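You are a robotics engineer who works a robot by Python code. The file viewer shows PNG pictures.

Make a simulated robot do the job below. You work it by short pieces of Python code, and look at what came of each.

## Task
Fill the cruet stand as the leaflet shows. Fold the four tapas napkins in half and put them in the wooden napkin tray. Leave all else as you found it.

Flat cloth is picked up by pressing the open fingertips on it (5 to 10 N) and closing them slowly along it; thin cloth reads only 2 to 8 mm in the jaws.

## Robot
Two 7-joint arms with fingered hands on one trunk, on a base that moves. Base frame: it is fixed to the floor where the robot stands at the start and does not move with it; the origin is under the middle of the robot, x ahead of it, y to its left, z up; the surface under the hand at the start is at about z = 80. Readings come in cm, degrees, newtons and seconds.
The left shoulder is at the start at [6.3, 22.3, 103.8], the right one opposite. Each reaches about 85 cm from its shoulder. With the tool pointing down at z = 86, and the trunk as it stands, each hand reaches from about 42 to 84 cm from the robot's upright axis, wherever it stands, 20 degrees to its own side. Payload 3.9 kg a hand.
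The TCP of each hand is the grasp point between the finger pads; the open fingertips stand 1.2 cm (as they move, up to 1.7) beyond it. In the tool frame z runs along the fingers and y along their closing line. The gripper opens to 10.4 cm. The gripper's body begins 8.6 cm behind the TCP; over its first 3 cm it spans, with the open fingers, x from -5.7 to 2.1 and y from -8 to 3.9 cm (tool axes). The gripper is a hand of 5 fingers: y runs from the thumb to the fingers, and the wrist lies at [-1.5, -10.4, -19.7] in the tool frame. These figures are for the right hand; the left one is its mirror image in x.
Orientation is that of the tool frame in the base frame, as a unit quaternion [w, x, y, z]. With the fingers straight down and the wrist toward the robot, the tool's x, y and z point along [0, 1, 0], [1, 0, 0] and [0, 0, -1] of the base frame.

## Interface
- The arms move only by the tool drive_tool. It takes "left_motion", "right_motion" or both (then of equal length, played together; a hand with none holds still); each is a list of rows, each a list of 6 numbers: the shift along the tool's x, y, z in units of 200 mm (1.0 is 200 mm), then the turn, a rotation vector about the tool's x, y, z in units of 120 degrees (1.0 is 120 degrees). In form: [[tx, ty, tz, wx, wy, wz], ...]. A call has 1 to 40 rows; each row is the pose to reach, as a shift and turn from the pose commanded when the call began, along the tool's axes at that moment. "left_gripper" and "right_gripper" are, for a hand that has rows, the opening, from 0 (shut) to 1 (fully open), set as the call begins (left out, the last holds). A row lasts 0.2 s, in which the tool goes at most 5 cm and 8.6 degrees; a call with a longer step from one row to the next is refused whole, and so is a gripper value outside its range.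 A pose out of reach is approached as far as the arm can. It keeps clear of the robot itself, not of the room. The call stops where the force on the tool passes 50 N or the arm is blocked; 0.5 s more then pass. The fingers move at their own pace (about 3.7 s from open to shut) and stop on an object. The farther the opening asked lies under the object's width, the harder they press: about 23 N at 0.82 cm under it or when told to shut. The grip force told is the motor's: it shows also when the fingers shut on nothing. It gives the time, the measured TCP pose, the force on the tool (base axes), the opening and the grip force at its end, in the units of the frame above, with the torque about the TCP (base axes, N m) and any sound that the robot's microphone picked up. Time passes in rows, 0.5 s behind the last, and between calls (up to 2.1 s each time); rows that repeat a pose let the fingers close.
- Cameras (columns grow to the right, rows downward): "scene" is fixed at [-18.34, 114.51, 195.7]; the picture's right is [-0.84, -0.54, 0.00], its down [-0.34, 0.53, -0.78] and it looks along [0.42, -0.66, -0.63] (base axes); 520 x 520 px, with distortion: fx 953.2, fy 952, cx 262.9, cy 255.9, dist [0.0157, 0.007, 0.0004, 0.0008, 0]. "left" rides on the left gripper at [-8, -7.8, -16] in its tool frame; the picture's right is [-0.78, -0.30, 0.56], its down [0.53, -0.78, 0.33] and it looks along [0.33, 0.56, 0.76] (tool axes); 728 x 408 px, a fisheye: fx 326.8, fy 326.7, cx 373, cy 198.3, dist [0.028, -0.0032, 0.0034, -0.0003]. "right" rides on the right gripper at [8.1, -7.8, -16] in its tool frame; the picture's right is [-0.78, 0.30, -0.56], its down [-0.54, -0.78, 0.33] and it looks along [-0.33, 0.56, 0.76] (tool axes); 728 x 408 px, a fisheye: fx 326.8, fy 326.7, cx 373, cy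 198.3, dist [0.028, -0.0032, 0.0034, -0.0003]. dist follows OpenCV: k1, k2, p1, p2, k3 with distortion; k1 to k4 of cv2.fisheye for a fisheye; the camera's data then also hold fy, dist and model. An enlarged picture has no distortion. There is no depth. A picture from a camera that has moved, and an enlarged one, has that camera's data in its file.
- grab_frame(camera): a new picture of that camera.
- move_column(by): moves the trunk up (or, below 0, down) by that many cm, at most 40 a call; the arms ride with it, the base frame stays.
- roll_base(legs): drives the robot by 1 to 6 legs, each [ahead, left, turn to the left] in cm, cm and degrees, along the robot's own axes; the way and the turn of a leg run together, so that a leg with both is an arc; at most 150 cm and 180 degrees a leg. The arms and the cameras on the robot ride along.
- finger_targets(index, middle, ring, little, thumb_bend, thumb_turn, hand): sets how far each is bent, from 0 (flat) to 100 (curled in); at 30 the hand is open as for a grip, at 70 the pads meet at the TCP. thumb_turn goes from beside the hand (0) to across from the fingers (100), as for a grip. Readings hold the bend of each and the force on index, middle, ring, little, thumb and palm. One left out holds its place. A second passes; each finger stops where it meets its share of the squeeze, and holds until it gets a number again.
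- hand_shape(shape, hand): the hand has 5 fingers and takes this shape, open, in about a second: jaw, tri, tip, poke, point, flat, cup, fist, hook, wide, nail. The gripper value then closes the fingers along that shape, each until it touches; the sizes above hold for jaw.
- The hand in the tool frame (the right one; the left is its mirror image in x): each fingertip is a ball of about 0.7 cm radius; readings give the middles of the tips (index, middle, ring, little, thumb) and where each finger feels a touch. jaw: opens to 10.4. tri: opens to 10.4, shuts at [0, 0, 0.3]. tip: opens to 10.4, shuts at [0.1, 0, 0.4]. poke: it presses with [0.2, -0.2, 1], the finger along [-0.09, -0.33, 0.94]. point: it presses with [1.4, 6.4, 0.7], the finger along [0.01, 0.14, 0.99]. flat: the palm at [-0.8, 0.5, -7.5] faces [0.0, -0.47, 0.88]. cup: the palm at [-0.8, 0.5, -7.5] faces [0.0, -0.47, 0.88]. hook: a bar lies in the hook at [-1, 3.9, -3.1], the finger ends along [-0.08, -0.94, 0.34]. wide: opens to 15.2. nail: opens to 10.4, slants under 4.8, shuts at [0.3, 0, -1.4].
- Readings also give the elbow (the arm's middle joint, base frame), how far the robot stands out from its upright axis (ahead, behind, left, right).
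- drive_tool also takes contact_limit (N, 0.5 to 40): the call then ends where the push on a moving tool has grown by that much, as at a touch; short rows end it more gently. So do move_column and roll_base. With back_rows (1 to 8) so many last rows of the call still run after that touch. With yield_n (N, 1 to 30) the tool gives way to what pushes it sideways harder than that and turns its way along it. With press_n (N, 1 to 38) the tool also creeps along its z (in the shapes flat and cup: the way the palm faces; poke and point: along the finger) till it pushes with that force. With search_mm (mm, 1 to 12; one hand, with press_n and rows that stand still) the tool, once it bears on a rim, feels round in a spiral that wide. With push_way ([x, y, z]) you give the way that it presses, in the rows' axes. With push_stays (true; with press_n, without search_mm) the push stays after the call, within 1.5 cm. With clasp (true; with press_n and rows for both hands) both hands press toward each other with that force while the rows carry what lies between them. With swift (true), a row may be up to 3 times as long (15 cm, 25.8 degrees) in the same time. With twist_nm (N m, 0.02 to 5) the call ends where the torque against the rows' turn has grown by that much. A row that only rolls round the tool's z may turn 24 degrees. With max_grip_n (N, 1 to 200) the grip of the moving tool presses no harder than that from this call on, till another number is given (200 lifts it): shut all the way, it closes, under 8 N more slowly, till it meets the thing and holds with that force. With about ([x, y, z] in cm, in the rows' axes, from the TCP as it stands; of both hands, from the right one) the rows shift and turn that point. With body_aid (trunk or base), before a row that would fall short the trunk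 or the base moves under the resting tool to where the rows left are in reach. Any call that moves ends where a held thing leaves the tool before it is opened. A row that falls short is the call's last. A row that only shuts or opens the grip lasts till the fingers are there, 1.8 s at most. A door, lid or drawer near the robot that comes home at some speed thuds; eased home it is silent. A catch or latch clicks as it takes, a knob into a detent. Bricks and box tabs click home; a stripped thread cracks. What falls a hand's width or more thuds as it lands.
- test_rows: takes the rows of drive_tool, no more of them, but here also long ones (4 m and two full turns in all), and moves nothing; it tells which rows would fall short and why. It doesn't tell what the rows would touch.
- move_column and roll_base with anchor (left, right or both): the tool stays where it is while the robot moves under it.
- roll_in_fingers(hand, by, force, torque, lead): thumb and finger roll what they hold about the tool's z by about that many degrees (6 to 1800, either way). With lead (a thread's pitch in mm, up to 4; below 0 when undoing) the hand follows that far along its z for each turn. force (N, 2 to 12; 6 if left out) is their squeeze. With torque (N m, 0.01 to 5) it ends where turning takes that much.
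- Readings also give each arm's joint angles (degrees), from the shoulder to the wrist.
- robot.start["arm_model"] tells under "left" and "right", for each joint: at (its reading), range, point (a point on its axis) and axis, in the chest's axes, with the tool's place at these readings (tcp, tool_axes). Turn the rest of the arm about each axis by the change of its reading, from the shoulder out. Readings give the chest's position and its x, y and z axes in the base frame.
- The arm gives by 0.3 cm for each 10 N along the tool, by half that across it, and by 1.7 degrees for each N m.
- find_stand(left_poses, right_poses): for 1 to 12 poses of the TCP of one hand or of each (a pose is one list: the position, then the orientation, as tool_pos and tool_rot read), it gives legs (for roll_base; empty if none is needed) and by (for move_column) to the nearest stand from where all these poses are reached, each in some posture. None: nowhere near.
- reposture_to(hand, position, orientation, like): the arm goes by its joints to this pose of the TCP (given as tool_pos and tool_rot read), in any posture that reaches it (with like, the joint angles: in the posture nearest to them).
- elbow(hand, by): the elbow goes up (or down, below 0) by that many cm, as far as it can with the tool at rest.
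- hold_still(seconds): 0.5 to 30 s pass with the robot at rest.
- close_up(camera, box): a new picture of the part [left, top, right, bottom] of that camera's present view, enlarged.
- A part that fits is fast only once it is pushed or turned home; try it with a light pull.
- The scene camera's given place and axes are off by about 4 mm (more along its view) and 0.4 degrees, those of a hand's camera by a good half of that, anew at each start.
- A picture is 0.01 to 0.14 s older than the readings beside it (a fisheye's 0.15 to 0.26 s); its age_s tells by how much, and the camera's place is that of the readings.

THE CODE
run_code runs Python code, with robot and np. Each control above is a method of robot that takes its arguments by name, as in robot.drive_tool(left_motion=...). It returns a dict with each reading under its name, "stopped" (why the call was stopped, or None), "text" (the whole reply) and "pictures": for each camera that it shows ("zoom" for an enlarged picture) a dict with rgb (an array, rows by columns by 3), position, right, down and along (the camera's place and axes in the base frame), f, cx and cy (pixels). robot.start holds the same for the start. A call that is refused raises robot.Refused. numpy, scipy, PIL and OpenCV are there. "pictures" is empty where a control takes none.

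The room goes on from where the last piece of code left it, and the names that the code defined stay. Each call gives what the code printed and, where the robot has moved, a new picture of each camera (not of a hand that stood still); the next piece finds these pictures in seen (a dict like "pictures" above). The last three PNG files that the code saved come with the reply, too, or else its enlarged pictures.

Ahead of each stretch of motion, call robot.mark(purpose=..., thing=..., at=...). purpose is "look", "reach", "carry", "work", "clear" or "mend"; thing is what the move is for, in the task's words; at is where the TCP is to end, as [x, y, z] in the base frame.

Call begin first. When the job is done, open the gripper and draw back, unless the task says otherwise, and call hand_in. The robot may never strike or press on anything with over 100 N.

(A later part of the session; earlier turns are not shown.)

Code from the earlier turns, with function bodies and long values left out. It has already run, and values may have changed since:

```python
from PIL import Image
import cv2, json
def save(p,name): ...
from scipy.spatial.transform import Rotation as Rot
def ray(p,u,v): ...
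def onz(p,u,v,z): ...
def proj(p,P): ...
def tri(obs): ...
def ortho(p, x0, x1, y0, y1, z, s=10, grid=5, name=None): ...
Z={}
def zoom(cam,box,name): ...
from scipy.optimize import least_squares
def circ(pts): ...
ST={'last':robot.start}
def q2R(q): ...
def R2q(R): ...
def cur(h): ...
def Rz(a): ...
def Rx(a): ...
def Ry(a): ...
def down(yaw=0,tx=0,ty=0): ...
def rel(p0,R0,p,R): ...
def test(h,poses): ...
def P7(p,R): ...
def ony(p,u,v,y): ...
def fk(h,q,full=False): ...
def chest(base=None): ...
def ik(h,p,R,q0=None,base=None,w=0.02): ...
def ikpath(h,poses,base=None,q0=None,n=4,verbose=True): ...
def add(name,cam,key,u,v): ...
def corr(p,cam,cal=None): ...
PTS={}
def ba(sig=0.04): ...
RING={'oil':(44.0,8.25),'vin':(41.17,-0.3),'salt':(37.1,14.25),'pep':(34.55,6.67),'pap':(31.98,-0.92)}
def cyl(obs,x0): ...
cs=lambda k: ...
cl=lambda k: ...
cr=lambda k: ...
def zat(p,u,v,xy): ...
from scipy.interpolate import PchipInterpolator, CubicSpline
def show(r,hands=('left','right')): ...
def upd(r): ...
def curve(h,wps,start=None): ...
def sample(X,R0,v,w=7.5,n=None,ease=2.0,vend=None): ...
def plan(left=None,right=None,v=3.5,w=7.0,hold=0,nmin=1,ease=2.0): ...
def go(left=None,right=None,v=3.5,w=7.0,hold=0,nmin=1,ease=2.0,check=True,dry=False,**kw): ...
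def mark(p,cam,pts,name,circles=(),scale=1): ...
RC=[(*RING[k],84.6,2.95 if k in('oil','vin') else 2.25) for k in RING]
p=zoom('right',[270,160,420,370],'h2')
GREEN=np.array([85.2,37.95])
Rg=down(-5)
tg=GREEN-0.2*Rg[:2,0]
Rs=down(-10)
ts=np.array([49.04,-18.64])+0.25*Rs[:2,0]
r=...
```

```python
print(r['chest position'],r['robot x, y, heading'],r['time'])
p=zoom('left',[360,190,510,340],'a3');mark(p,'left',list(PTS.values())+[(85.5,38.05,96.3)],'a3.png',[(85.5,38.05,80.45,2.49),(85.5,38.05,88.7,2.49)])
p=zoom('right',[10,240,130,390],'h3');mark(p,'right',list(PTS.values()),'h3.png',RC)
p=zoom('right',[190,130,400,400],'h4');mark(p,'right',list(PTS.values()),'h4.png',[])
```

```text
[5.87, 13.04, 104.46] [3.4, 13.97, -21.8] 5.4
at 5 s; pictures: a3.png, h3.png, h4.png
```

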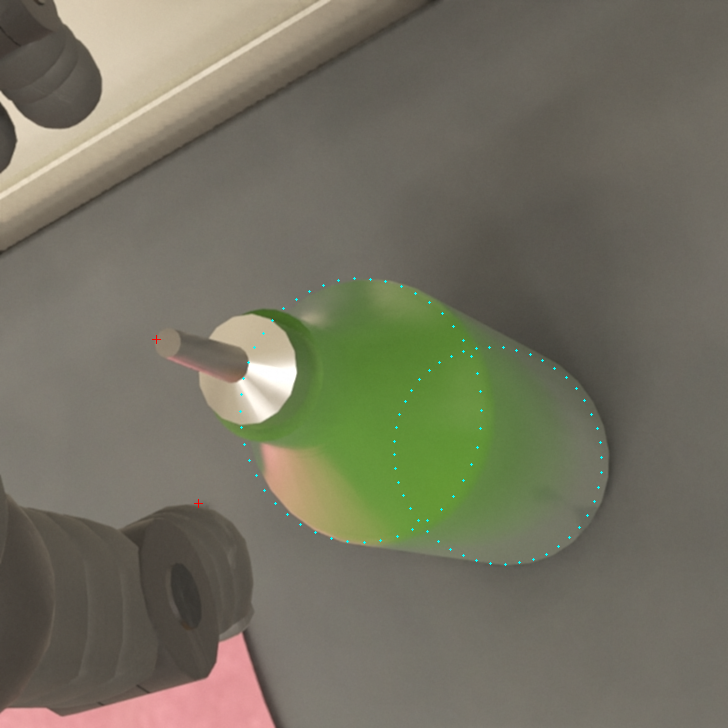

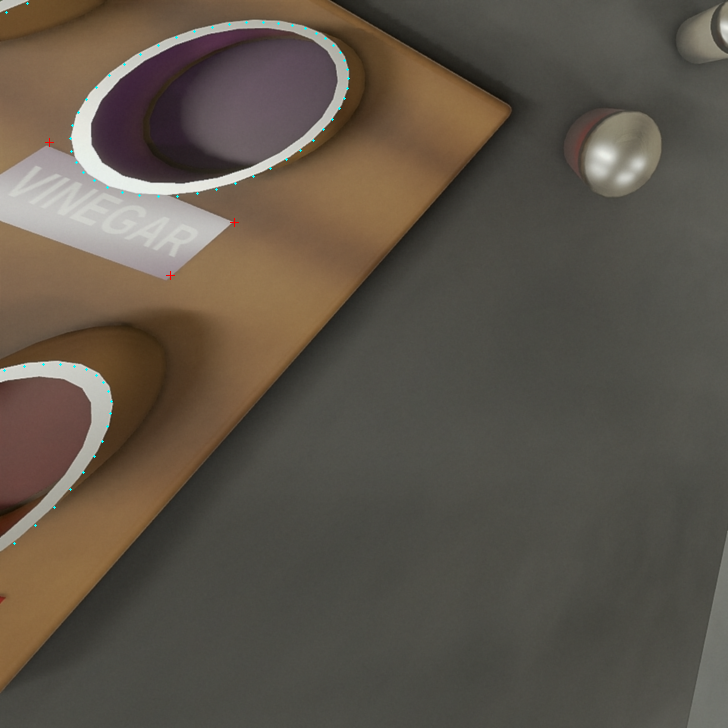

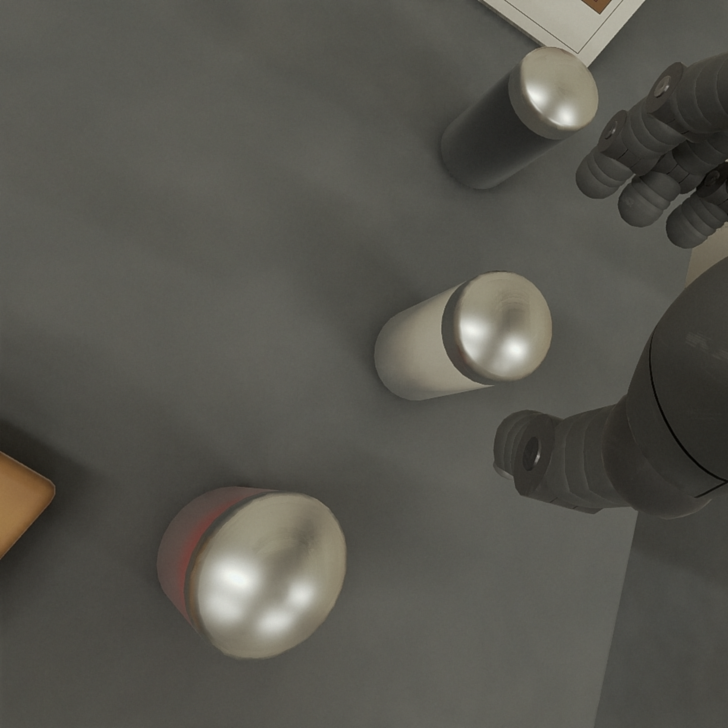

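```python
add('gtip','left','a',68,298);add('gtip','left','a3',168,343)
add('vinFL','right','h3',46,146);add('vinFR','right','h3',235,222);add('vinNR','right','h3',167,280)
s=ba()
GREEN=PTS['gtip'][:2].copy()
tg=GREEN-0.25*Rg[:2,0]+0.0*Rg[:2,1]
robot.mark(purpose='reach',thing='oil bottle',at=[*map(float,tg),92.9])
r=go(left=[([*tg,96.5],Rg),([*tg,92.9],Rg)],v=2.0,left_gripper=0.42)
print(r['left_fingertips'])
```

```text
rms 0.6706979295663759 max 2.4944294771812814
{'left': array([-0.08, -0.26,  0.02,  0.22, -0.1 ,  0.06]), 'right': array([-0.13, -0.18,  0.15, -0.02,  0.1 ,  0.03]), 'scene': array([ 0.19, -0.05, -0.38,  0.44,  0.12, -0.34])}
{'leaf': array([72.81, 18.2 , 80.4 ]), 'oilFL': array([42.  , 12.12, 82.35]), 'oilFR': array([40.11,  6.6 , 82.35]), 'oilNR': array([38.47,  7.17, 82.35]), 'pepFL': array([33.15, 10.26, 82.36]), 'pepNL': array([31.49, 10.88, 82.35]), 'pinkFR': array([88.46, 45.63, 80.4 ]), 'ptip': array([66.47, 22.17, 96.25]), 'saltFL': array([35.74, 17.91, 82.35]), 'saltFR': array([33.8 , 12.41, 82.35]), 'saltNL': array([34.02, 18.54, 82.35]), 'saltNR': array([32.15, 13.  , 82.36]), 'vinFL': array([39.06,  3.56, 82.34]), 'vinFR': array([37.14, -2.03, 82.35]), 'vinNL': array([37.44,  4.22, 82.34]), 'vinNR': array([35.52, -1.41, 82.36]), 'gtip': array([85.32, 37.93, 96.38])}
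t 7.0 stopped: None
  left [85.39, 37.65, 92.84] yaw -4.9 z [ 0.01 -0.   -1.  ] F [-0.1, 0.1, 0.5] gap 4.34 grip 0.0 ff [0.0, 0.0, 0.0, 0.1, 0.0, 0.0] q [89.8, 48.1, -42.4, 51.9, 51.2, -77.9, 9.3]
[[-0.5, 2.9, 0.33], [1.14, 2.94, 0.42], [2.73, 2.89, 0.02], [4.26, 3.08, -1.15], [-0.07, -3.01, 0.3]]
at 7 s; pictures: scene, left
```

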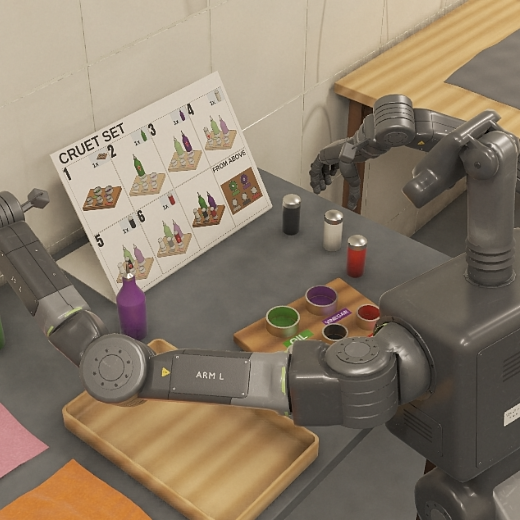

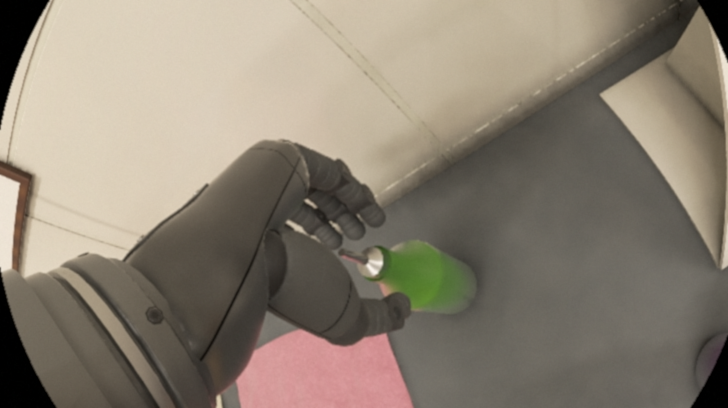

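```python
def still(h,n=1): return {h+'_motion':[[0]*6]*n}
r=upd(robot.drive_tool(left_motion=[[0]*6],left_gripper=0.12));print(r['text'])
p=zoom('left',[320,190,510,340],'a4');mark(p,'left',[(*GREEN,96.3)],'a4.png',[(*GREEN,80.45,2.49),(*GREEN,88.7,2.49)])
```

```text
time: 8.4
left_tool_pos: [85.39, 37.65, 92.87]
left_tool_rot: [0.003, 0.737, 0.676, 0.002]
left_contact_force: [-0.4, 0.0, 0.2]
left_mean force: [-0.37, 0.26, 0.47]
left_ft_torque: [-0.02, -0.01, -0.01]
left_finger_gap: 1.55
left_gripper_force: 17.6
left_shape: jaw
left_bend: [66.0, 64.0, 67.0, 68.0, 63.0, 100.0]
left_finger forces: [8.1, 5.9, 0.1, 0.0, 14.6, 0.0]
left_fingertips: [[-0.7, 1.32, 0.39], [1.16, 1.7, 0.39], [2.76, 1.14, -0.01], [4.26, 1.4, -1.28], [-0.04, -1.4, 0.17]]
left_touch: [[-0.26, 0.98, 0.42], [0.96, 1.11, 0.25], -, -, [0.11, -0.88, 0.19]]
left_joint angles: [89.8, 48.1, -42.3, 51.9, 51.2, -77.9, 9.4]
left_elbow: [47.3, 45.7, 101.0]
right_tool_pos: [48.96, -18.44, 92.57]
right_tool_rot: [0.0, 0.767, 0.642, -0.002]
right_contact_force: [0.2, 0.1, 0.2]
right_mean force: [0.16, 0.11, 0.13]
right_ft_torque: [-0.02, 0.03, 0.0]
right_finger_gap: 6.54
right_gripper_force: 0.0
right_shape: jaw
right_bend: [45.0, 45.0, 45.0, 45.0, 45.0, 99.0]
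right_finger forces: [0.0, 0.0, 0.0, 0.2, 0.0, 0.1]
right_fingertips: [[0.59, 3.9, 0.49], [-1.08, 3.97, 0.38], [-2.79, 4.06, -0.01], [-4.35, 4.21, -1.29], [0.01, -3.99, 0.26]]
right_joint angles: [90.2, 39.5, -60.4, 110.6, -120.2, 92.0, -129.9]
right_elbow: [18.0, -36.9, 100.1]
left joints allow a turn about the tool's z of: [30.0, -70.0]
trunk travel left (down, up): [-16.4, 22.8]
robot x, y, heading: [3.4, 13.97, -21.8]
stands out: [72.0, 43.0, 59.0, 49.0]
chest position: [5.86, 13.05, 104.5]
chest axes: [[0.9126, -0.3644, -0.1857], [0.3706, 0.9288, -0.001], [0.1729, -0.0679, 0.9826]]
at 8 s; pictures: scene, left, a4.png
```

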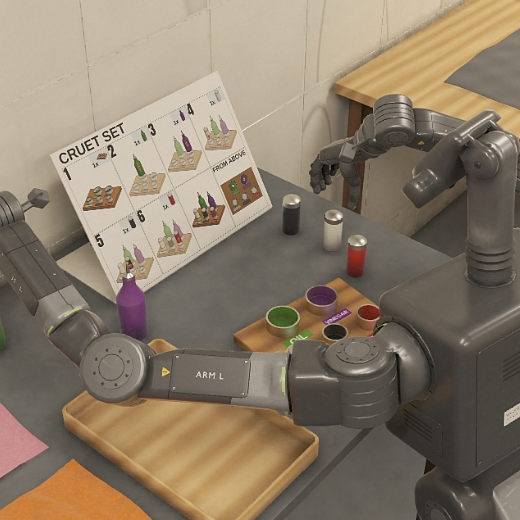

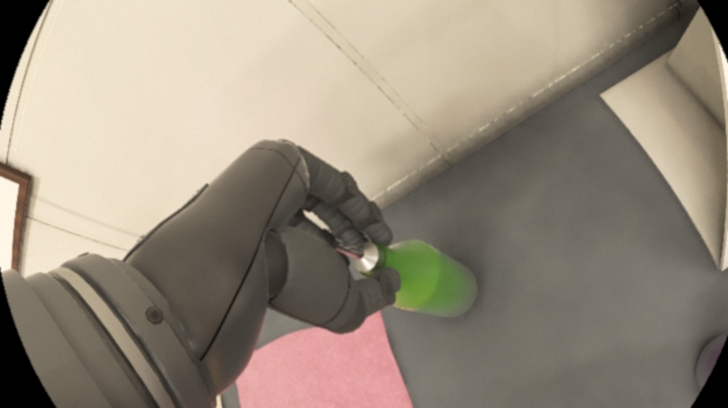

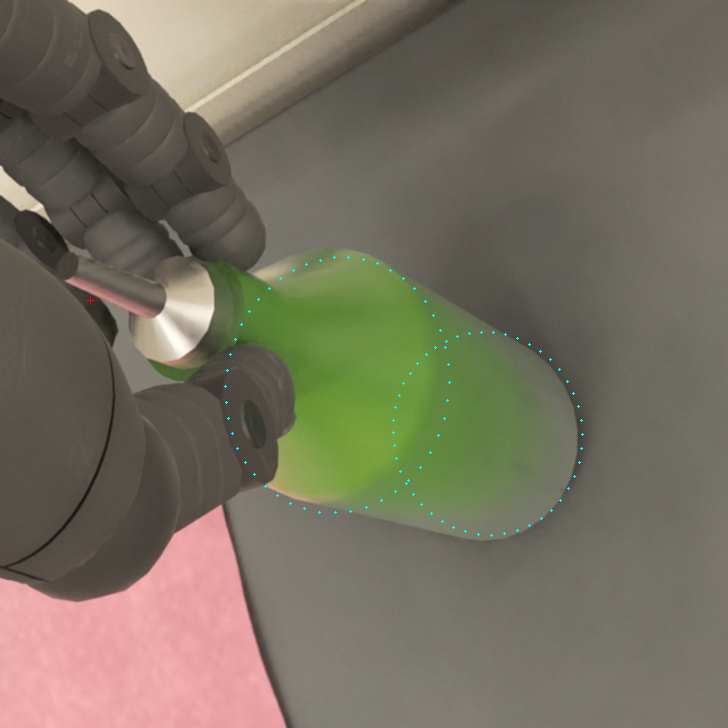

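```python
RING={'oil':(44.22,8.27),'vin':(41.37,-0.28),'salt':(37.32,14.28),'pep':(34.76,6.69),'pap':(32.18,-0.9)}
Ro=down(-45)
to=np.array(RING['oil'])-0.25*Ro[:2,0]
robot.mark(purpose='carry',thing='oil bottle',at=[*map(float,to),94.9])
r=go(left=[([85.2,37.6,95.5],Rg),([81,37,98.5],down(-8)),([70,34.5,99],down(-16)),([57,26,99],down(-28)),([*to,98.2],Ro)],v=3.0,hold=1)
print(r['left_fingertips'],r['left_touch'],r['left_ft_torque'])
```

```text
t 12.8 stopped: stopped in row 21 (left hand): the held thing left the tool; the commanded pose is now the measured one
  left [44.97, 10.12, 98.45] yaw -43.6 z [-0.    0.01 -1.  ] F [-0.2, 0.1, 0.3] gap 1.08 grip 0.0 ff [0.0, 0.0, 0.0, 0.0, 0.1, 0.0] q [98.5, 43.7, -52.6, 133.0, 79.3, -101.9, 60.6]
Traceback (most recent call last):
  File "code22", line 7, in <module>
    print(r['left_fingertips'],r['left_touch'],r['left_ft_torque'])
                               ~^^^^^^^^^^^^^^
KeyError: 'left_touch'
at 13 s; pictures: scene, left
```

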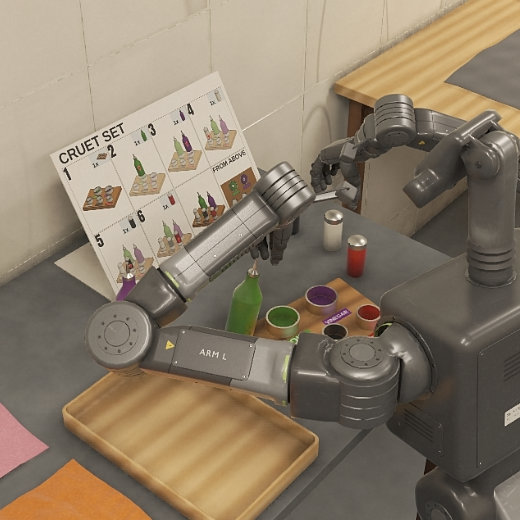

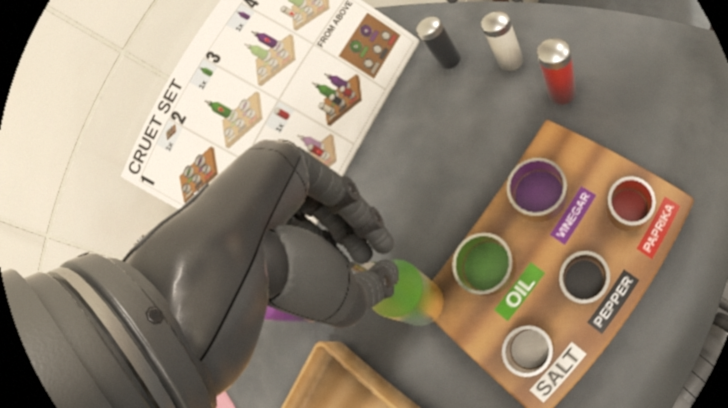

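```python
print(r['text'])
g=robot.grab_frame(camera='scene');print(g['text'])
p=zoom('scene',[190,230,350,390],'s5')
p=zoom('left',[330,200,560,408],'a5')
```

```text
time: 12.8
left_tool_pos: [44.97, 10.12, 98.45]
left_tool_rot: [-0.005, 0.919, 0.394, 0.002]
left_contact_force: [-0.2, 0.1, 0.3]
left_ft_torque: [-0.01, -0.02, 0.01]
left_finger_gap: 1.08
left_gripper_force: 0.0
left_shape: jaw
left_bend: [68.0, 67.0, 65.0, 66.0, 66.0, 100.0]
left_finger forces: [0.0, 0.0, 0.0, 0.0, 0.1, 0.0]
left_fingertips: [[-0.63, 0.95, 0.46], [1.14, 1.2, 0.3], [2.69, 1.35, -0.02], [4.19, 1.47, -1.19], [-0.13, -0.98, 0.22]]
left_joint angles: [98.5, 43.7, -52.6, 133.0, 79.3, -101.9, 60.6]
left_elbow: [48.5, 43.1, 104.1]
right_tool_pos: [48.9, -18.62, 92.53]
right_tool_rot: [0.0, 0.767, 0.642, -0.002]
right_contact_force: [-0.2, -0.1, -0.3]
right_ft_torque: [0.0, -0.06, -0.01]
right_finger_gap: 6.54
right_gripper_force: 0.0
right_shape: jaw
right_bend: [45.0, 45.0, 45.0, 45.0, 45.0, 99.0]
right_finger forces: [0.0, 0.1, 0.0, 0.0, 0.1, 0.1]
right_fingertips: [[0.59, 3.9, 0.49], [-1.08, 3.97, 0.38], [-2.79, 4.06, -0.01], [-4.35, 4.21, -1.29], [0.01, -3.99, 0.26]]
right_joint angles: [90.3, 39.5, -60.3, 110.5, -120.2, 92.1, -130.0]
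right_elbow: [18.0, -36.9, 100.0]
left joints allow a turn about the tool's z of: [220.0, -150.0]
trunk travel left (down, up): [-16.4, 22.8]
robot x, y, heading: [3.4, 13.97, -21.8]
stands out: [62.0, 43.0, 51.0, 49.0]
chest position: [5.8, 12.89, 104.44]
chest axes: [[0.9126, -0.364, -0.1864], [0.3706, 0.9288, 0.0007], [0.1729, -0.0697, 0.9825]]
stopped in row 21 (left hand): the held thing left the tool; the commanded pose is now the measured one
taken
at 14 s; pictures: s5.png, a5.png
```

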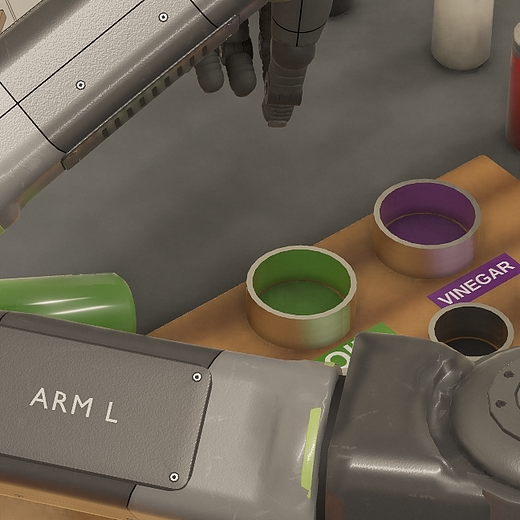

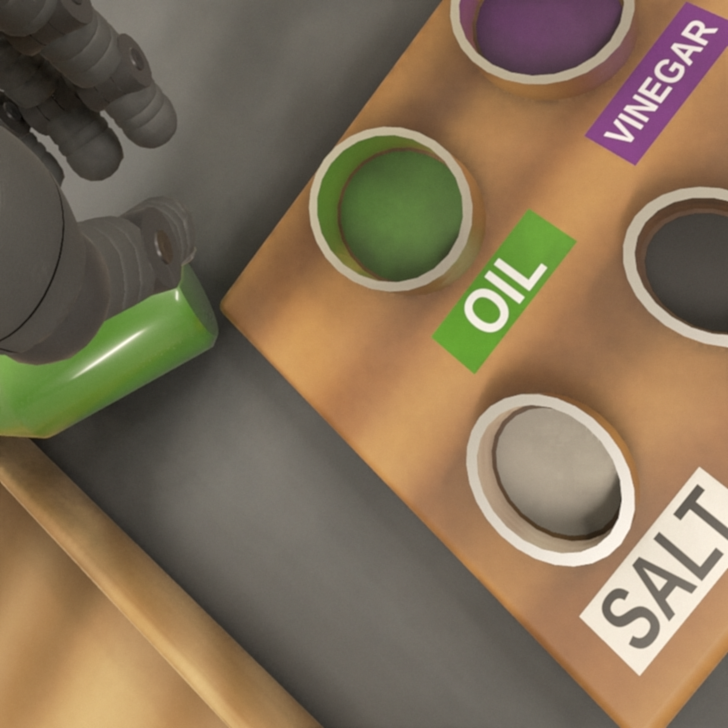

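```python
g=robot.grab_frame(camera='scene');Z['S6']=g['pictures']['scene'];save(Z['S6'],'S6.png')
g=robot.grab_frame(camera='left');Z['L6']=g['pictures']['left'];save(Z['L6'],'L6.png')
p=zoom('left',[220,230,460,408],'a6')
```

```text
at 14 s; pictures: S6.png, L6.png, a6.png
```

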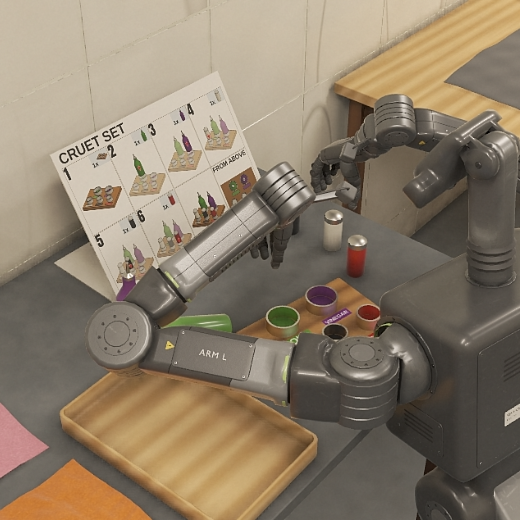

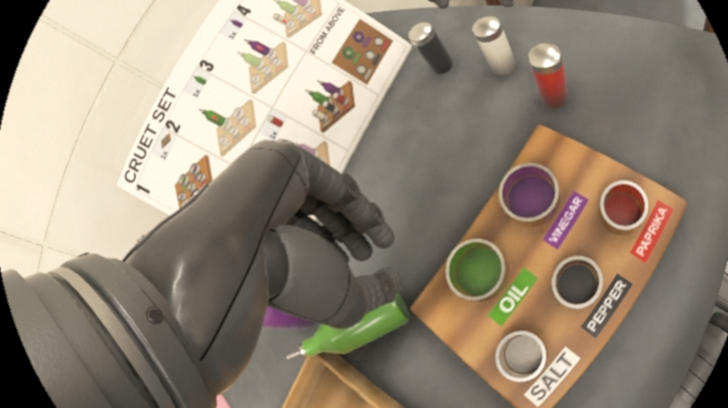

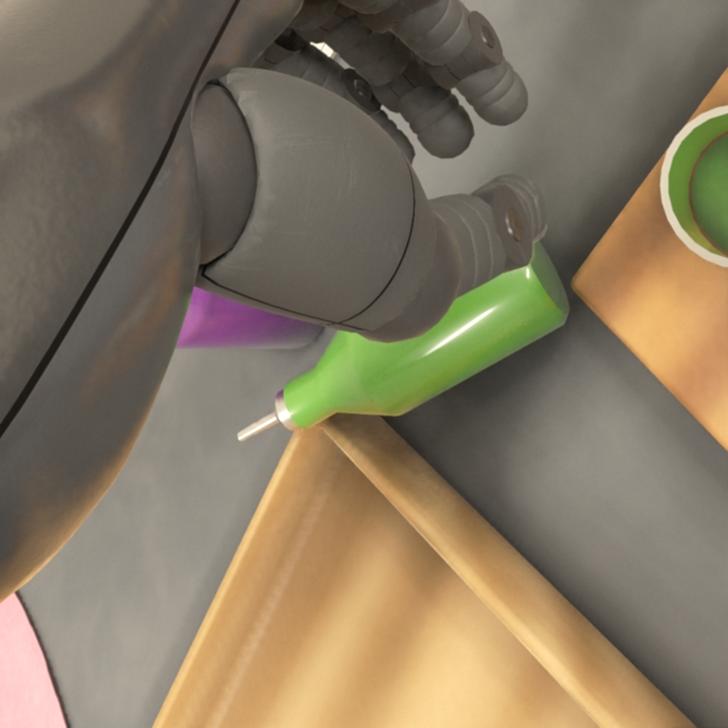

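```python
for n,uv in {'oilFL':(432,337),'oilFR':(528,210),'oilNR':(577,241),'oilNL':(475,374),'vinFL':(584,135),'vinNL':(636,165),'saltFL':(580,616),'saltNL':(639,676),'saltFR':(698,467)}.items():
    print(n,onz(cl('a5'),*uv,82.35),PTS.get(n)); add(n,'left','a5',*uv)
s=ba()
p=zoom('scene',[100,260,260,380],'s6')
p=zoom('right',[0,40,160,220],'r6')
```

```text
oilFL [41.89 12.01 82.35] [42.   12.12 82.35]
oilFR [40.09  6.56 82.35] [40.11  6.6  82.35]
oilNR [38.38  7.07 82.35] [38.47  7.17 82.35]
oilNL [40.21 12.57 82.35] None
vinFL [39.07  3.42 82.35] [39.06  3.56 82.34]
vinNL [37.33  3.99 82.35] [37.44  4.22 82.34]
saltFL [35.6  17.83 82.35] [35.74 17.91 82.35]
saltNL [33.92 18.43 82.35] [34.02 18.54 82.35]
saltFR [33.79 12.34 82.35] [33.8  12.41 82.35]
rms 0.653116462533206 max 2.8209040069219427
{'left': array([-0.12, -0.21, -0.  ,  0.14, -0.1 ,  0.08]), 'right': array([-0.13, -0.14,  0.17, -0.02,  0.11, -0.  ]), 'scene': array([ 0.19,  0.01, -0.85,  0.44,  0.12, -0.42])}
{'leaf': array([72.9 , 18.26, 80.21]), 'oilFL': array([41.93, 12.15, 82.25]), 'oilFR': array([40.07,  6.61, 82.26]), 'oilNR': array([38.39,  7.17, 82.26]), 'pepFL': array([33.06, 10.26, 82.26]), 'pepNL': array([31.4 , 10.89, 82.26]), 'pinkFR': array([88.61, 45.82, 80.21]), 'ptip': array([66.51, 22.24, 96.16]), 'saltFL': array([35.63, 17.95, 82.26]), 'saltFR': array([33.74, 12.44, 82.26]), 'saltNL': array([33.91, 18.57, 82.26]), 'saltNR': array([32.05, 13.01, 82.26]), 'vinFL': array([39.02,  3.53, 82.25]), 'vinFR': array([37.09, -2.07, 82.26]), 'vinNL': array([37.36,  4.14, 82.24]), 'vinNR': array([35.46, -1.45, 82.27]), 'gtip': array([85.28, 38.02, 96.34]), 'oilNL': array([40.24, 12.69, 82.26])}
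at 14 s; pictures: s6.png, r6.png
```

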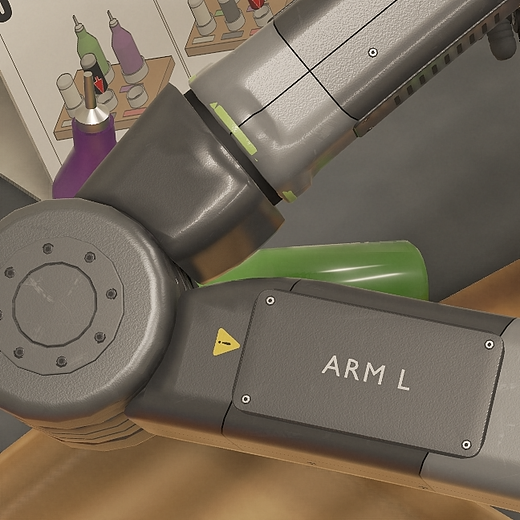

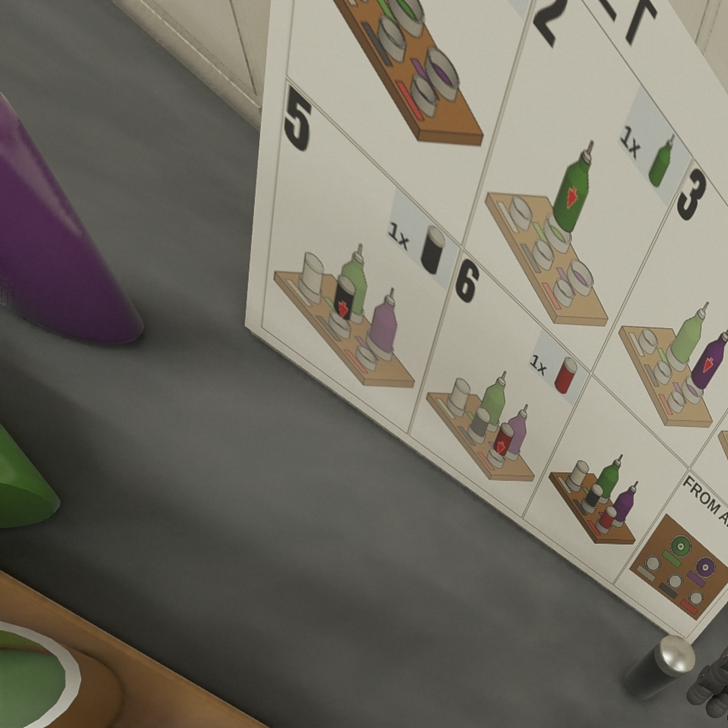

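```python
TZ=80.25
def linedist(o,d,B,t):
    n=np.cross(d,t);return abs(np.dot(B-o,n))/np.linalg.norm(n)
def ptdist(o,d,X): return np.linalg.norm(np.cross(X-o,d))
def circdist(o,d,C,t,r):
    X=o+d*np.dot(C-o,t)/np.dot(d,t);return np.linalg.norm(X-C)-r
def tvec(az,el): return np.array([np.cos(el)*np.cos(az),np.cos(el)*np.sin(az),np.sin(el)])
sil=[ray(cl('a6'),560,325),ray(cl('a6'),410,410),ray(cl('a6'),470,290),ray(cl('a6'),515,268),ray(cs('s6'),400,241),ray(cs('s6'),290,247)]
tip=ray(cl('a6'),239,438);cone=ray(cl('a6'),277,417)
def f(x):
    B=x[:3];t=tvec(x[3],x[4])
    r=[linedist(o,d,B,t)-2.49 for o,d in sil]
    r+=list(np.cross(B+15.95*t-tip[0],tip[1]))
    r+=[circdist(*ray(cl('a6'),568,305),B,t,2.3)*.3,circdist(*ray(cs('s6'),427,275),B,t,2.3)*.3]
    r+=[(B[2]-2.49*np.cos(x[4])-TZ)*2]
    return np.array(r)
s=least_squares(f,[50.5,15.5,82.8,0.7,0.0]);print(s.x,np.degrees(s.x[3:]),s.fun)
B=s.x[:3];tb=tvec(*s.x[3:])
def bottlepts(B,t,prof=((0,2.3),(0.3,2.49),(8.3,2.49),(11.2,1.13),(12.8,1.13),(15.95,0.2)),n=30):
    e1=np.cross(t,[0.3,0.1,1]);e1/=np.linalg.norm(e1);e2=np.cross(t,e1);a=np.linspace(0,2*np.pi,n)[:,None]
    return np.concatenate([B+h*t+r*(np.cos(a)*e1+np.sin(a)*e2) for h,r in prof])
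def dots(p,cam,P,name):
    im=p['rgb'].copy()
    for u,v in proj(corr(p,cam),P):
        if abs(u)<5000 and abs(v)<5000: cv2.circle(im,(int(round(u)),int(round(v))),1,(255,0,0),-1)
    Image.fromarray(im).save(name)
dots(Z['a6'],'left',bottlepts(B,tb),'d1.png');dots(Z['s6'],'scene',bottlepts(B,tb),'d2.png')
ortho(cl('a6'),44,72,8,36,83,s=25,grid=2,name='d3.png');
```

```text
[50.79 15.07 82.73  0.83  0.24] [47.68 13.48] [-1.11 -0.52 -1.08 -1.06  0.61  0.24 -0.03  0.13  0.05 -0.02 -0.24  0.12]
at 14 s; pictures: d1.png, d2.png, d3.png
```

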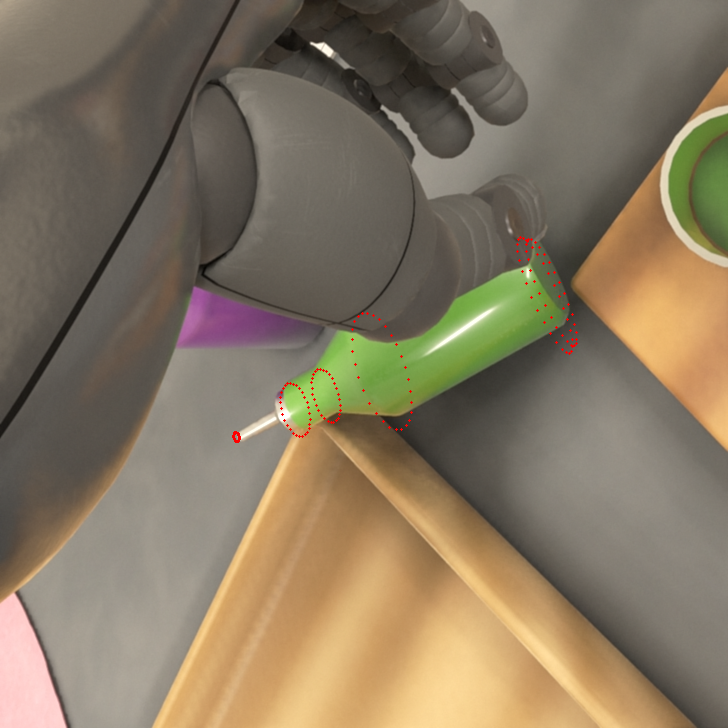

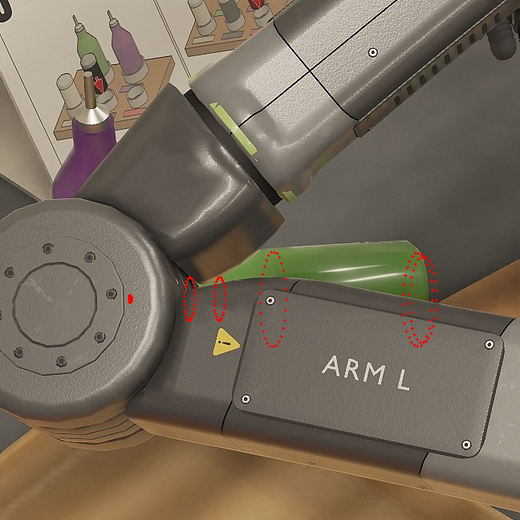

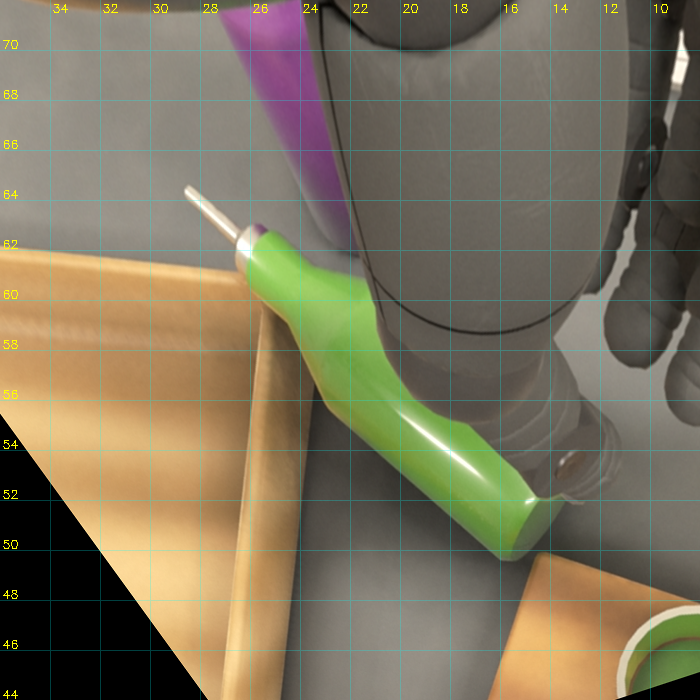

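```python
sil=[ray(cl('a6'),560,326),ray(cl('a6'),410,410),ray(cs('s6'),400,241),ray(cs('s6'),290,247)]
nk=[ray(cl('a6'),290,384),ray(cl('a6'),307,428)]
def f(x):
    B=x[:3];t=tvec(x[3],x[4])
    r=[linedist(o,d,B,t)-2.49 for o,d in sil]+[linedist(o,d,B,t)-1.13 for o,d in nk]
    r+=list(np.cross(B+15.95*t-tip[0],tip[1]))
    r+=[circdist(*ray(cl('a6'),568,305),B,t,2.3)*.3,circdist(*ray(cs('s6'),427,275),B,t,2.3)*.3]
    r+=[(B[2]-2.49*np.cos(x[4])-TZ)*1]
    return np.array(r)
s=least_squares(f,[51.5,14.5,82.8,0.8,0.15]);print(s.x,np.degrees(s.x[3:]),s.fun)
B=s.x[:3];tb=tvec(*s.x[3:])
dots(Z['a6'],'left',bottlepts(B,tb),'d1.png');dots(Z['s6'],'scene',bottlepts(B,tb),'d2.png');dots(Z['r6'],'right',bottlepts(B,tb),'d3.png')
```

```text
[51.75 14.42 82.67  0.91  0.21] [52.07 12.32] [ 0.   -0.02 -0.    0.02 -0.17 -0.1   0.01 -0.05 -0.02  0.08 -0.06 -0.02]
at 14 s; pictures: d1.png, d2.png, d3.png
```

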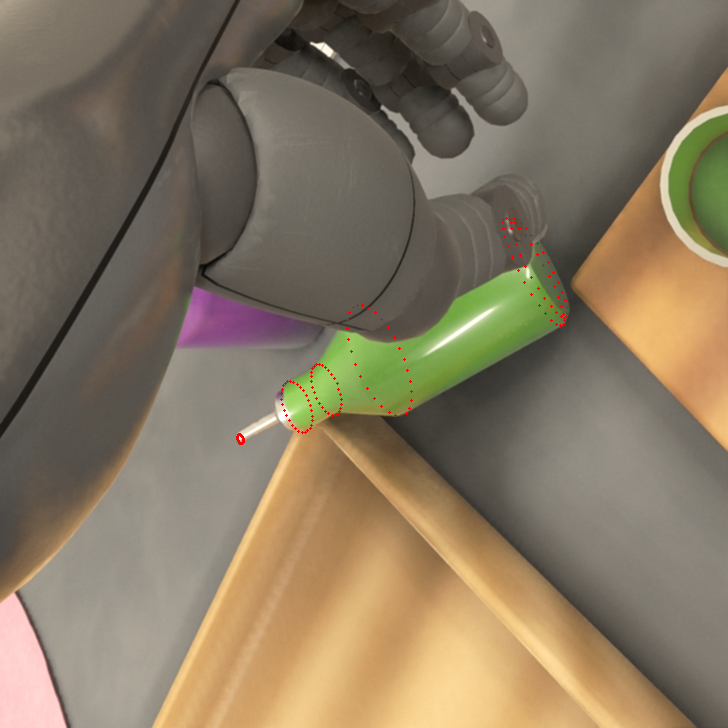

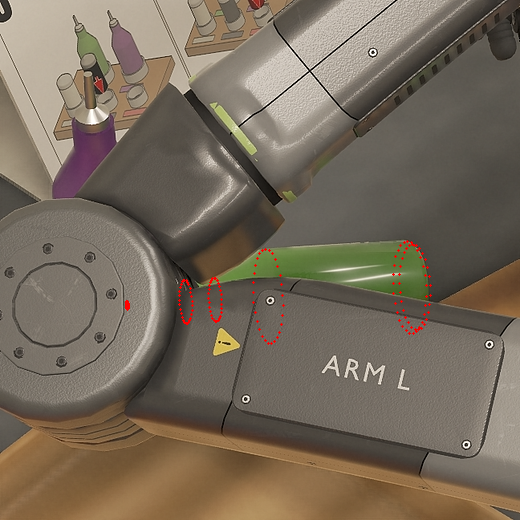

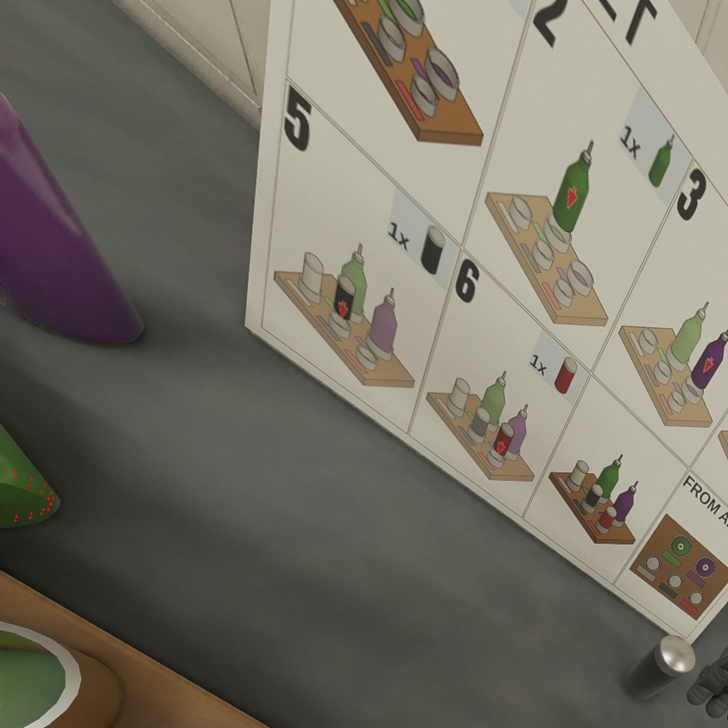

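```python
def Rgrasp(t,y,tau,side=1):
    # tool frame with bottle tip direction t = side*sin(tau) x - cos(tau) z
    t=np.array(t,float);y=np.array(y,float);y=y-t*np.dot(y,t);y/=np.linalg.norm(y)
    a=np.radians(tau);tt=np.array([side*np.sin(a),0,-np.cos(a)]);yy=np.array([0,1.,0])
    return np.c_[t,y,np.cross(t,y)]@np.c_[tt,yy,np.cross(tt,yy)].T
def az(a): return np.array([np.cos(np.radians(a)),np.sin(np.radians(a)),0])
tau=55;AX=np.array([0.6,0,0.25]);HG=5.0
Rp=Rgrasp(tb,az(-38),tau);Pp=B+HG*tb-Rp@AX
print(Pp,Rp)
for ya in (-80,-100,-120,-140):
    Rf=Rgrasp([0,0,1],az(ya),tau);Pf=np.array([44.15,8.3,82.25+HG])-Rf@AX
    print('final y az',ya,'cam',Pf+Rf@np.array([-8,-7.8,-16]))
    ikpath('left',[(Pp+[0,0,10],Rp),(Pp,Rp),(Pp+[0,0,8],Rp),(Pf+[0,0,6],Rf),(Pf,Rf)],n=8)
```

```text
[54.47 17.92 84.19] [[ 0.57  0.79 -0.24]
 [ 0.73 -0.61 -0.3 ]
 [-0.39  0.   -0.92]]
final y az -80 cam [24.83 12.81 89.53]
l [54.47 17.92 94.19] err 0.0 [ 78.  72. -48. 120.  93. -69.  37.] elbow [ 39.  57. 101.] wrist [ 52.  31. 112.]
l [54.47 17.92 84.19] err 0.0 [ 66.  75. -54. 122.  84. -53.  35.] elbow [37. 58. 99.] wrist [ 52.  31. 102.]
l [54.47 17.92 92.19] err 0.0 [ 76.  73. -49. 121.  91. -65.  37.] elbow [ 39.  57. 100.] wrist [ 52.  31. 110.]
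l [43.61  8.2  92.9 ] err 4.8 [ 127.   23. -103.  142.   48.  -93.   46.] elbow [ 48.  32. 117.] wrist [ 29.  11. 107.]
l [43.61  8.2  86.9 ] err 4.9 [ 120.   17. -118.  142.   32.  -96.   57.] elbow [ 49.  28. 114.] wrist [28. 11. 99.]
final y az -100 cam [27.54 19.15 89.53]
l [54.47 17.92 94.19] err 0.0 [ 78.  72. -48. 120.  93. -69.  37.] elbow [ 39.  57. 101.] wrist [ 52.  31. 112.]
l [54.47 17.92 84.19] err 0.0 [ 66.  75. -54. 122.  84. -53.  35.] elbow [37. 58. 99.] wrist [ 52.  31. 102.]
l [54.47 17.92 92.19] err 0.0 [ 76.  73. -49. 121.  91. -65.  37.] elbow [ 39.  57. 100.] wrist [ 52.  31. 110.]
l [43.61  8.4  92.9 ] err 6.6 [ 135.   45. -114.  142.   46.  -54.   22.] elbow [ 45.  45. 117.] wrist [ 36.  17. 109.]
l [43.61  8.4  86.9 ] err 6.9 [ 124.   41. -125.  142.   18.  -56.   36.] elbow [ 47.  42. 113.] wrist [ 36.  17. 100.]
final y az -120 cam [32.25 24.18 89.53]
l [54.47 17.92 94.19] err 0.0 [ 78.  72. -48. 120.  93. -69.  37.] elbow [ 39.  57. 101.] wrist [ 52.  31. 112.]
l [54.47 17.92 84.19] err 0.0 [ 66.  75. -54. 122.  84. -53.  35.] elbow [37. 58. 99.] wrist [ 52.  31. 102.]
l [54.47 17.92 92.19] err 0.0 [ 76.  73. -49. 121.  91. -65.  37.] elbow [ 39.  57. 100.] wrist [ 52.  31. 110.]
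l [43.67  8.57 92.9 ] err 4.1 [ 123.   67. -108.  142.   65.  -30.  -26.] elbow [ 41.  54. 109.] wrist [ 40.  24. 107.]
l [43.67  8.57 86.9 ] err 4.2 [ 118.   65. -121.  142.   29.  -23.   -4.] elbow [ 42.  54. 107.] wrist [40. 25. 99.]
final y az -140 cam [38.4  27.29 89.53]
l [54.47 17.92 94.19] err 0.0 [ 78.  72. -48. 120.  93. -69.  37.] elbow [ 39.  57. 101.] wrist [ 52.  31. 112.]
l [54.47 17.92 84.19] err 0.0 [ 66.  75. -54. 122.  84. -53.  35.] elbow [37. 58. 99.] wrist [ 52.  31. 102.]
l [54.47 17.92 92.19] err 0.0 [ 76.  73. -49. 121.  91. -65.  37.] elbow [ 39.  57. 100.] wrist [ 52.  31. 110.]
l [43.8   8.72 92.9 ] err 0.0 [ 67.  71. -48. 141.  97. -41. -74.] elbow [39. 56. 98.] wrist [ 42.  27. 105.]
l [43.8   8.72 86.9 ] err 0.0 [ 58.  72. -54. 140.  90. -34. -80.] elbow [38. 57. 97.] wrist [42. 27. 99.]
at 14 s; pictures: none, as the robot has not moved
```

```python
ST['last']=upd(robot.test_rows(left_motion=[[0]*6])) and ST['last']
Rf=Rgrasp([0,0,1],az(-148),tau);Pf=np.array([44.15,8.3,82.25+HG])-Rf@AX
print(test('left',[(Pp+[0,0,5],Rp),(Pp,Rp),(Pp+[-2,-2,8],Rp),(Pf+[0,0,6],Rf),(Pf,Rf)]))
robot.mark(purpose='mend',thing='oil bottle',at=[float(a) for a in Pp])
r=go(left=[([50.5,13.5,94.5],Rot.from_matrix([cur('left')[1],Rp]).mean().as_matrix()),(Pp+[-0.7,-0.7,4.5],Rp)],v=2.0,w=4,nmin=11,left_gripper=0.72)
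p=zoom('left',[300,170,540,408],'a7');dots(p,'left',bottlepts(B,tb),'a7.png')
```

```text
every row is in reach
left fingertips at the last pose, as now bent (base frame): [[42.8, 8.2, 86.1], [43.3, 7.4, 87.5], [43.5, 6.9, 89.1], [43.3, 6.9, 91.0], [45.2, 9.5, 86.7]]
t 16.3 stopped: None
  left [53.82, 17.35, 88.68] yaw -38.0 z [-0.24 -0.31 -0.92] F [-1.2, 0.0, 0.0] gap 7.5 grip 0.1 ff [0.1, 0.1, 0.0, 0.0, 0.1, 0.0] q [65.6, 72.7, -44.6, 123.3, 85.7, -62.3, 38.1]
at 16 s; pictures: scene, left, a7.png
```

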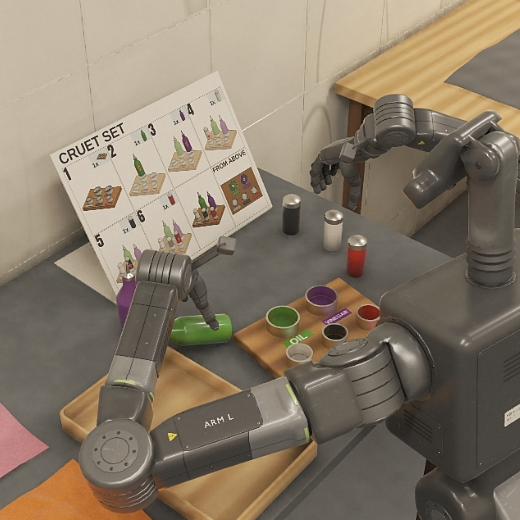

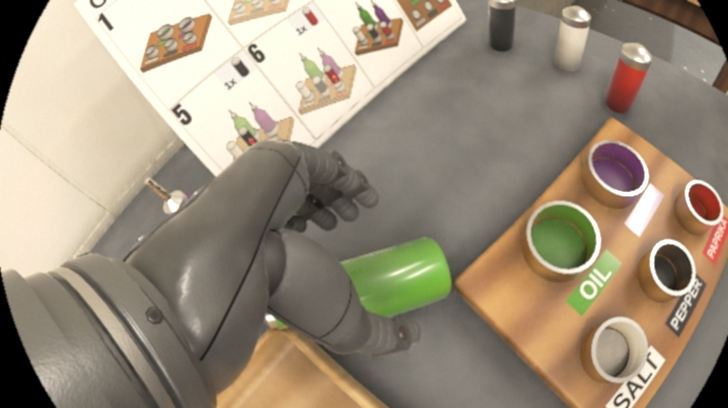

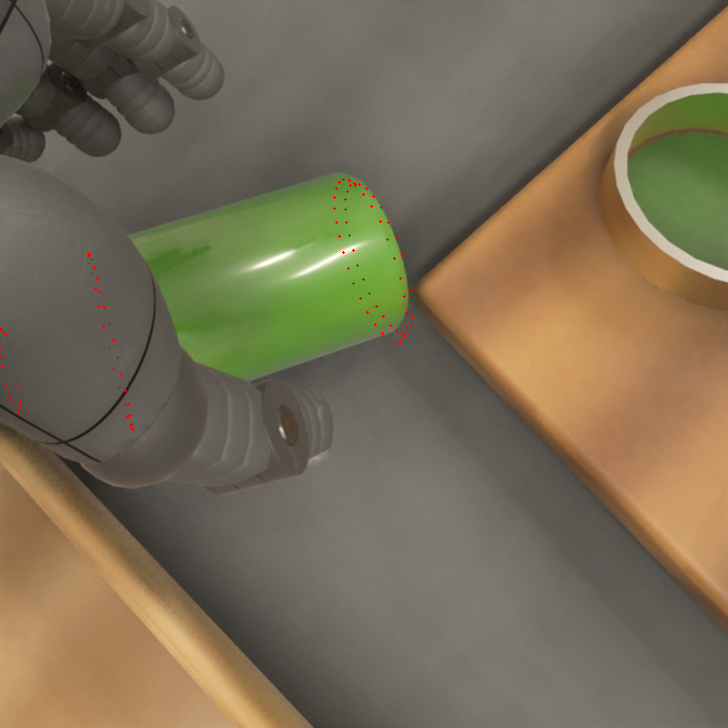

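```python
sil+= [ray(cl('a7'),325,176),ray(cl('a7'),140,232),ray(cl('a7'),385,337),ray(cl('a7'),265,378)]
s=least_squares(f,s.x);print(s.x,np.degrees(s.x[3:]),s.fun)
B=s.x[:3];tb=tvec(*s.x[3:])
Rp=Rgrasp(tb,az(np.degrees(s.x[3])-90),tau);Pp=B+HG*tb-Rp@AX;print(Pp)
robot.mark(purpose='mend',thing='oil bottle',at=[float(a) for a in Pp])
r=go(left=[(Pp,Rp)],v=1.5,contact_limit=6)
if r['stopped'] is None:
    r=upd(robot.drive_tool(left_motion=[[0]*6]*2,left_gripper=0.0));print(r['text'])
```

```text
[51.89 14.31 82.63  0.92  0.22] [52.8  12.44] [ 0.16  0.05 -0.09 -0.02  0.11  0.09 -0.08 -0.07 -0.18 -0.08  0.   -0.06
 -0.03  0.08 -0.05 -0.05]
[54.57 17.84 84.17]
t 18.7 stopped: None
  left [54.51, 17.83, 84.19] yaw -37.0 z [-0.24 -0.3  -0.92] F [-0.6, 0.0, -0.3] gap 7.5 grip 0.1 ff [0.0, 0.1, 0.1, 0.1, 0.0, 0.0] q [59.8, 73.4, -47.0, 122.2, 81.4, -56.3, 36.8]
time: 21.6
left_tool_pos: [54.57, 17.84, 84.23]
left_tool_rot: [0.085, 0.877, 0.438, -0.178]
left_contact_force: [0.5, 1.5, 1.2]
left_mean force: [-0.22, 0.8, 0.17]
left_ft_torque: [-0.09, -0.06, 0.08]
left_finger_gap: 3.75
left_gripper_force: 22.8
left_shape: jaw
left_bend: [57.0, 55.0, 56.0, 58.0, 55.0, 100.0]
left_finger forces: [9.4, 5.1, 2.5, 1.4, 17.1, 0.0]
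left_fingertips: [[-0.52, 2.35, 0.44], [1.03, 2.62, 0.39], [2.78, 2.53, 0.03], [4.27, 2.41, -1.2], [-0.02, -3.21, 0.31]]
left_touch: [[-0.46, 1.97, 0.44], [1.11, 2.1, 0.47], [2.7, 1.96, -0.12], [4.12, 1.97, -1.26], [0.08, -2.69, 0.38]]
left_joint angles: [59.9, 73.3, -47.0, 122.0, 81.5, -56.3, 36.6]
left_elbow: [37.4, 57.7, 97.8]
right_tool_pos: [48.92, -18.48, 92.57]
right_tool_rot: [0.0, 0.767, 0.642, -0.002]
right_contact_force: [-0.1, 0.3, 0.0]
right_mean force: [-0.05, 0.25, 0.0]
right_ft_torque: [-0.04, -0.02, -0.03]
right_finger_gap: 6.54
right_gripper_force: 0.1
right_shape: jaw
right_bend: [45.0, 45.0, 45.0, 45.0, 45.0, 99.0]
right_finger forces: [0.0, 0.1, 0.1, 0.0, 0.1, 0.1]
right_fingertips: [[0.59, 3.9, 0.49], [-1.08, 3.97, 0.38], [-2.79, 4.06, -0.01], [-4.35, 4.21, -1.29], [0.01, -3.99, 0.26]]
right_joint angles: [90.2, 39.5, -60.3, 110.4, -120.2, 92.0, -130.0]
right_elbow: [18.0, -36.9, 100.0]
left joints allow a turn about the tool's z of: [190.0, -140.0]
trunk travel left (down, up): [-16.4, 22.8]
robot x, y, heading: [3.4, 13.97, -21.8]
stands out: [62.0, 43.0, 61.0, 49.0]
chest position: [5.79, 13.08, 104.45]
chest axes: [[0.9126, -0.3643, -0.1857], [0.3706, 0.9288, -0.0009], [0.1728, -0.068, 0.9826]]
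at 22 s; pictures: scene, left
```

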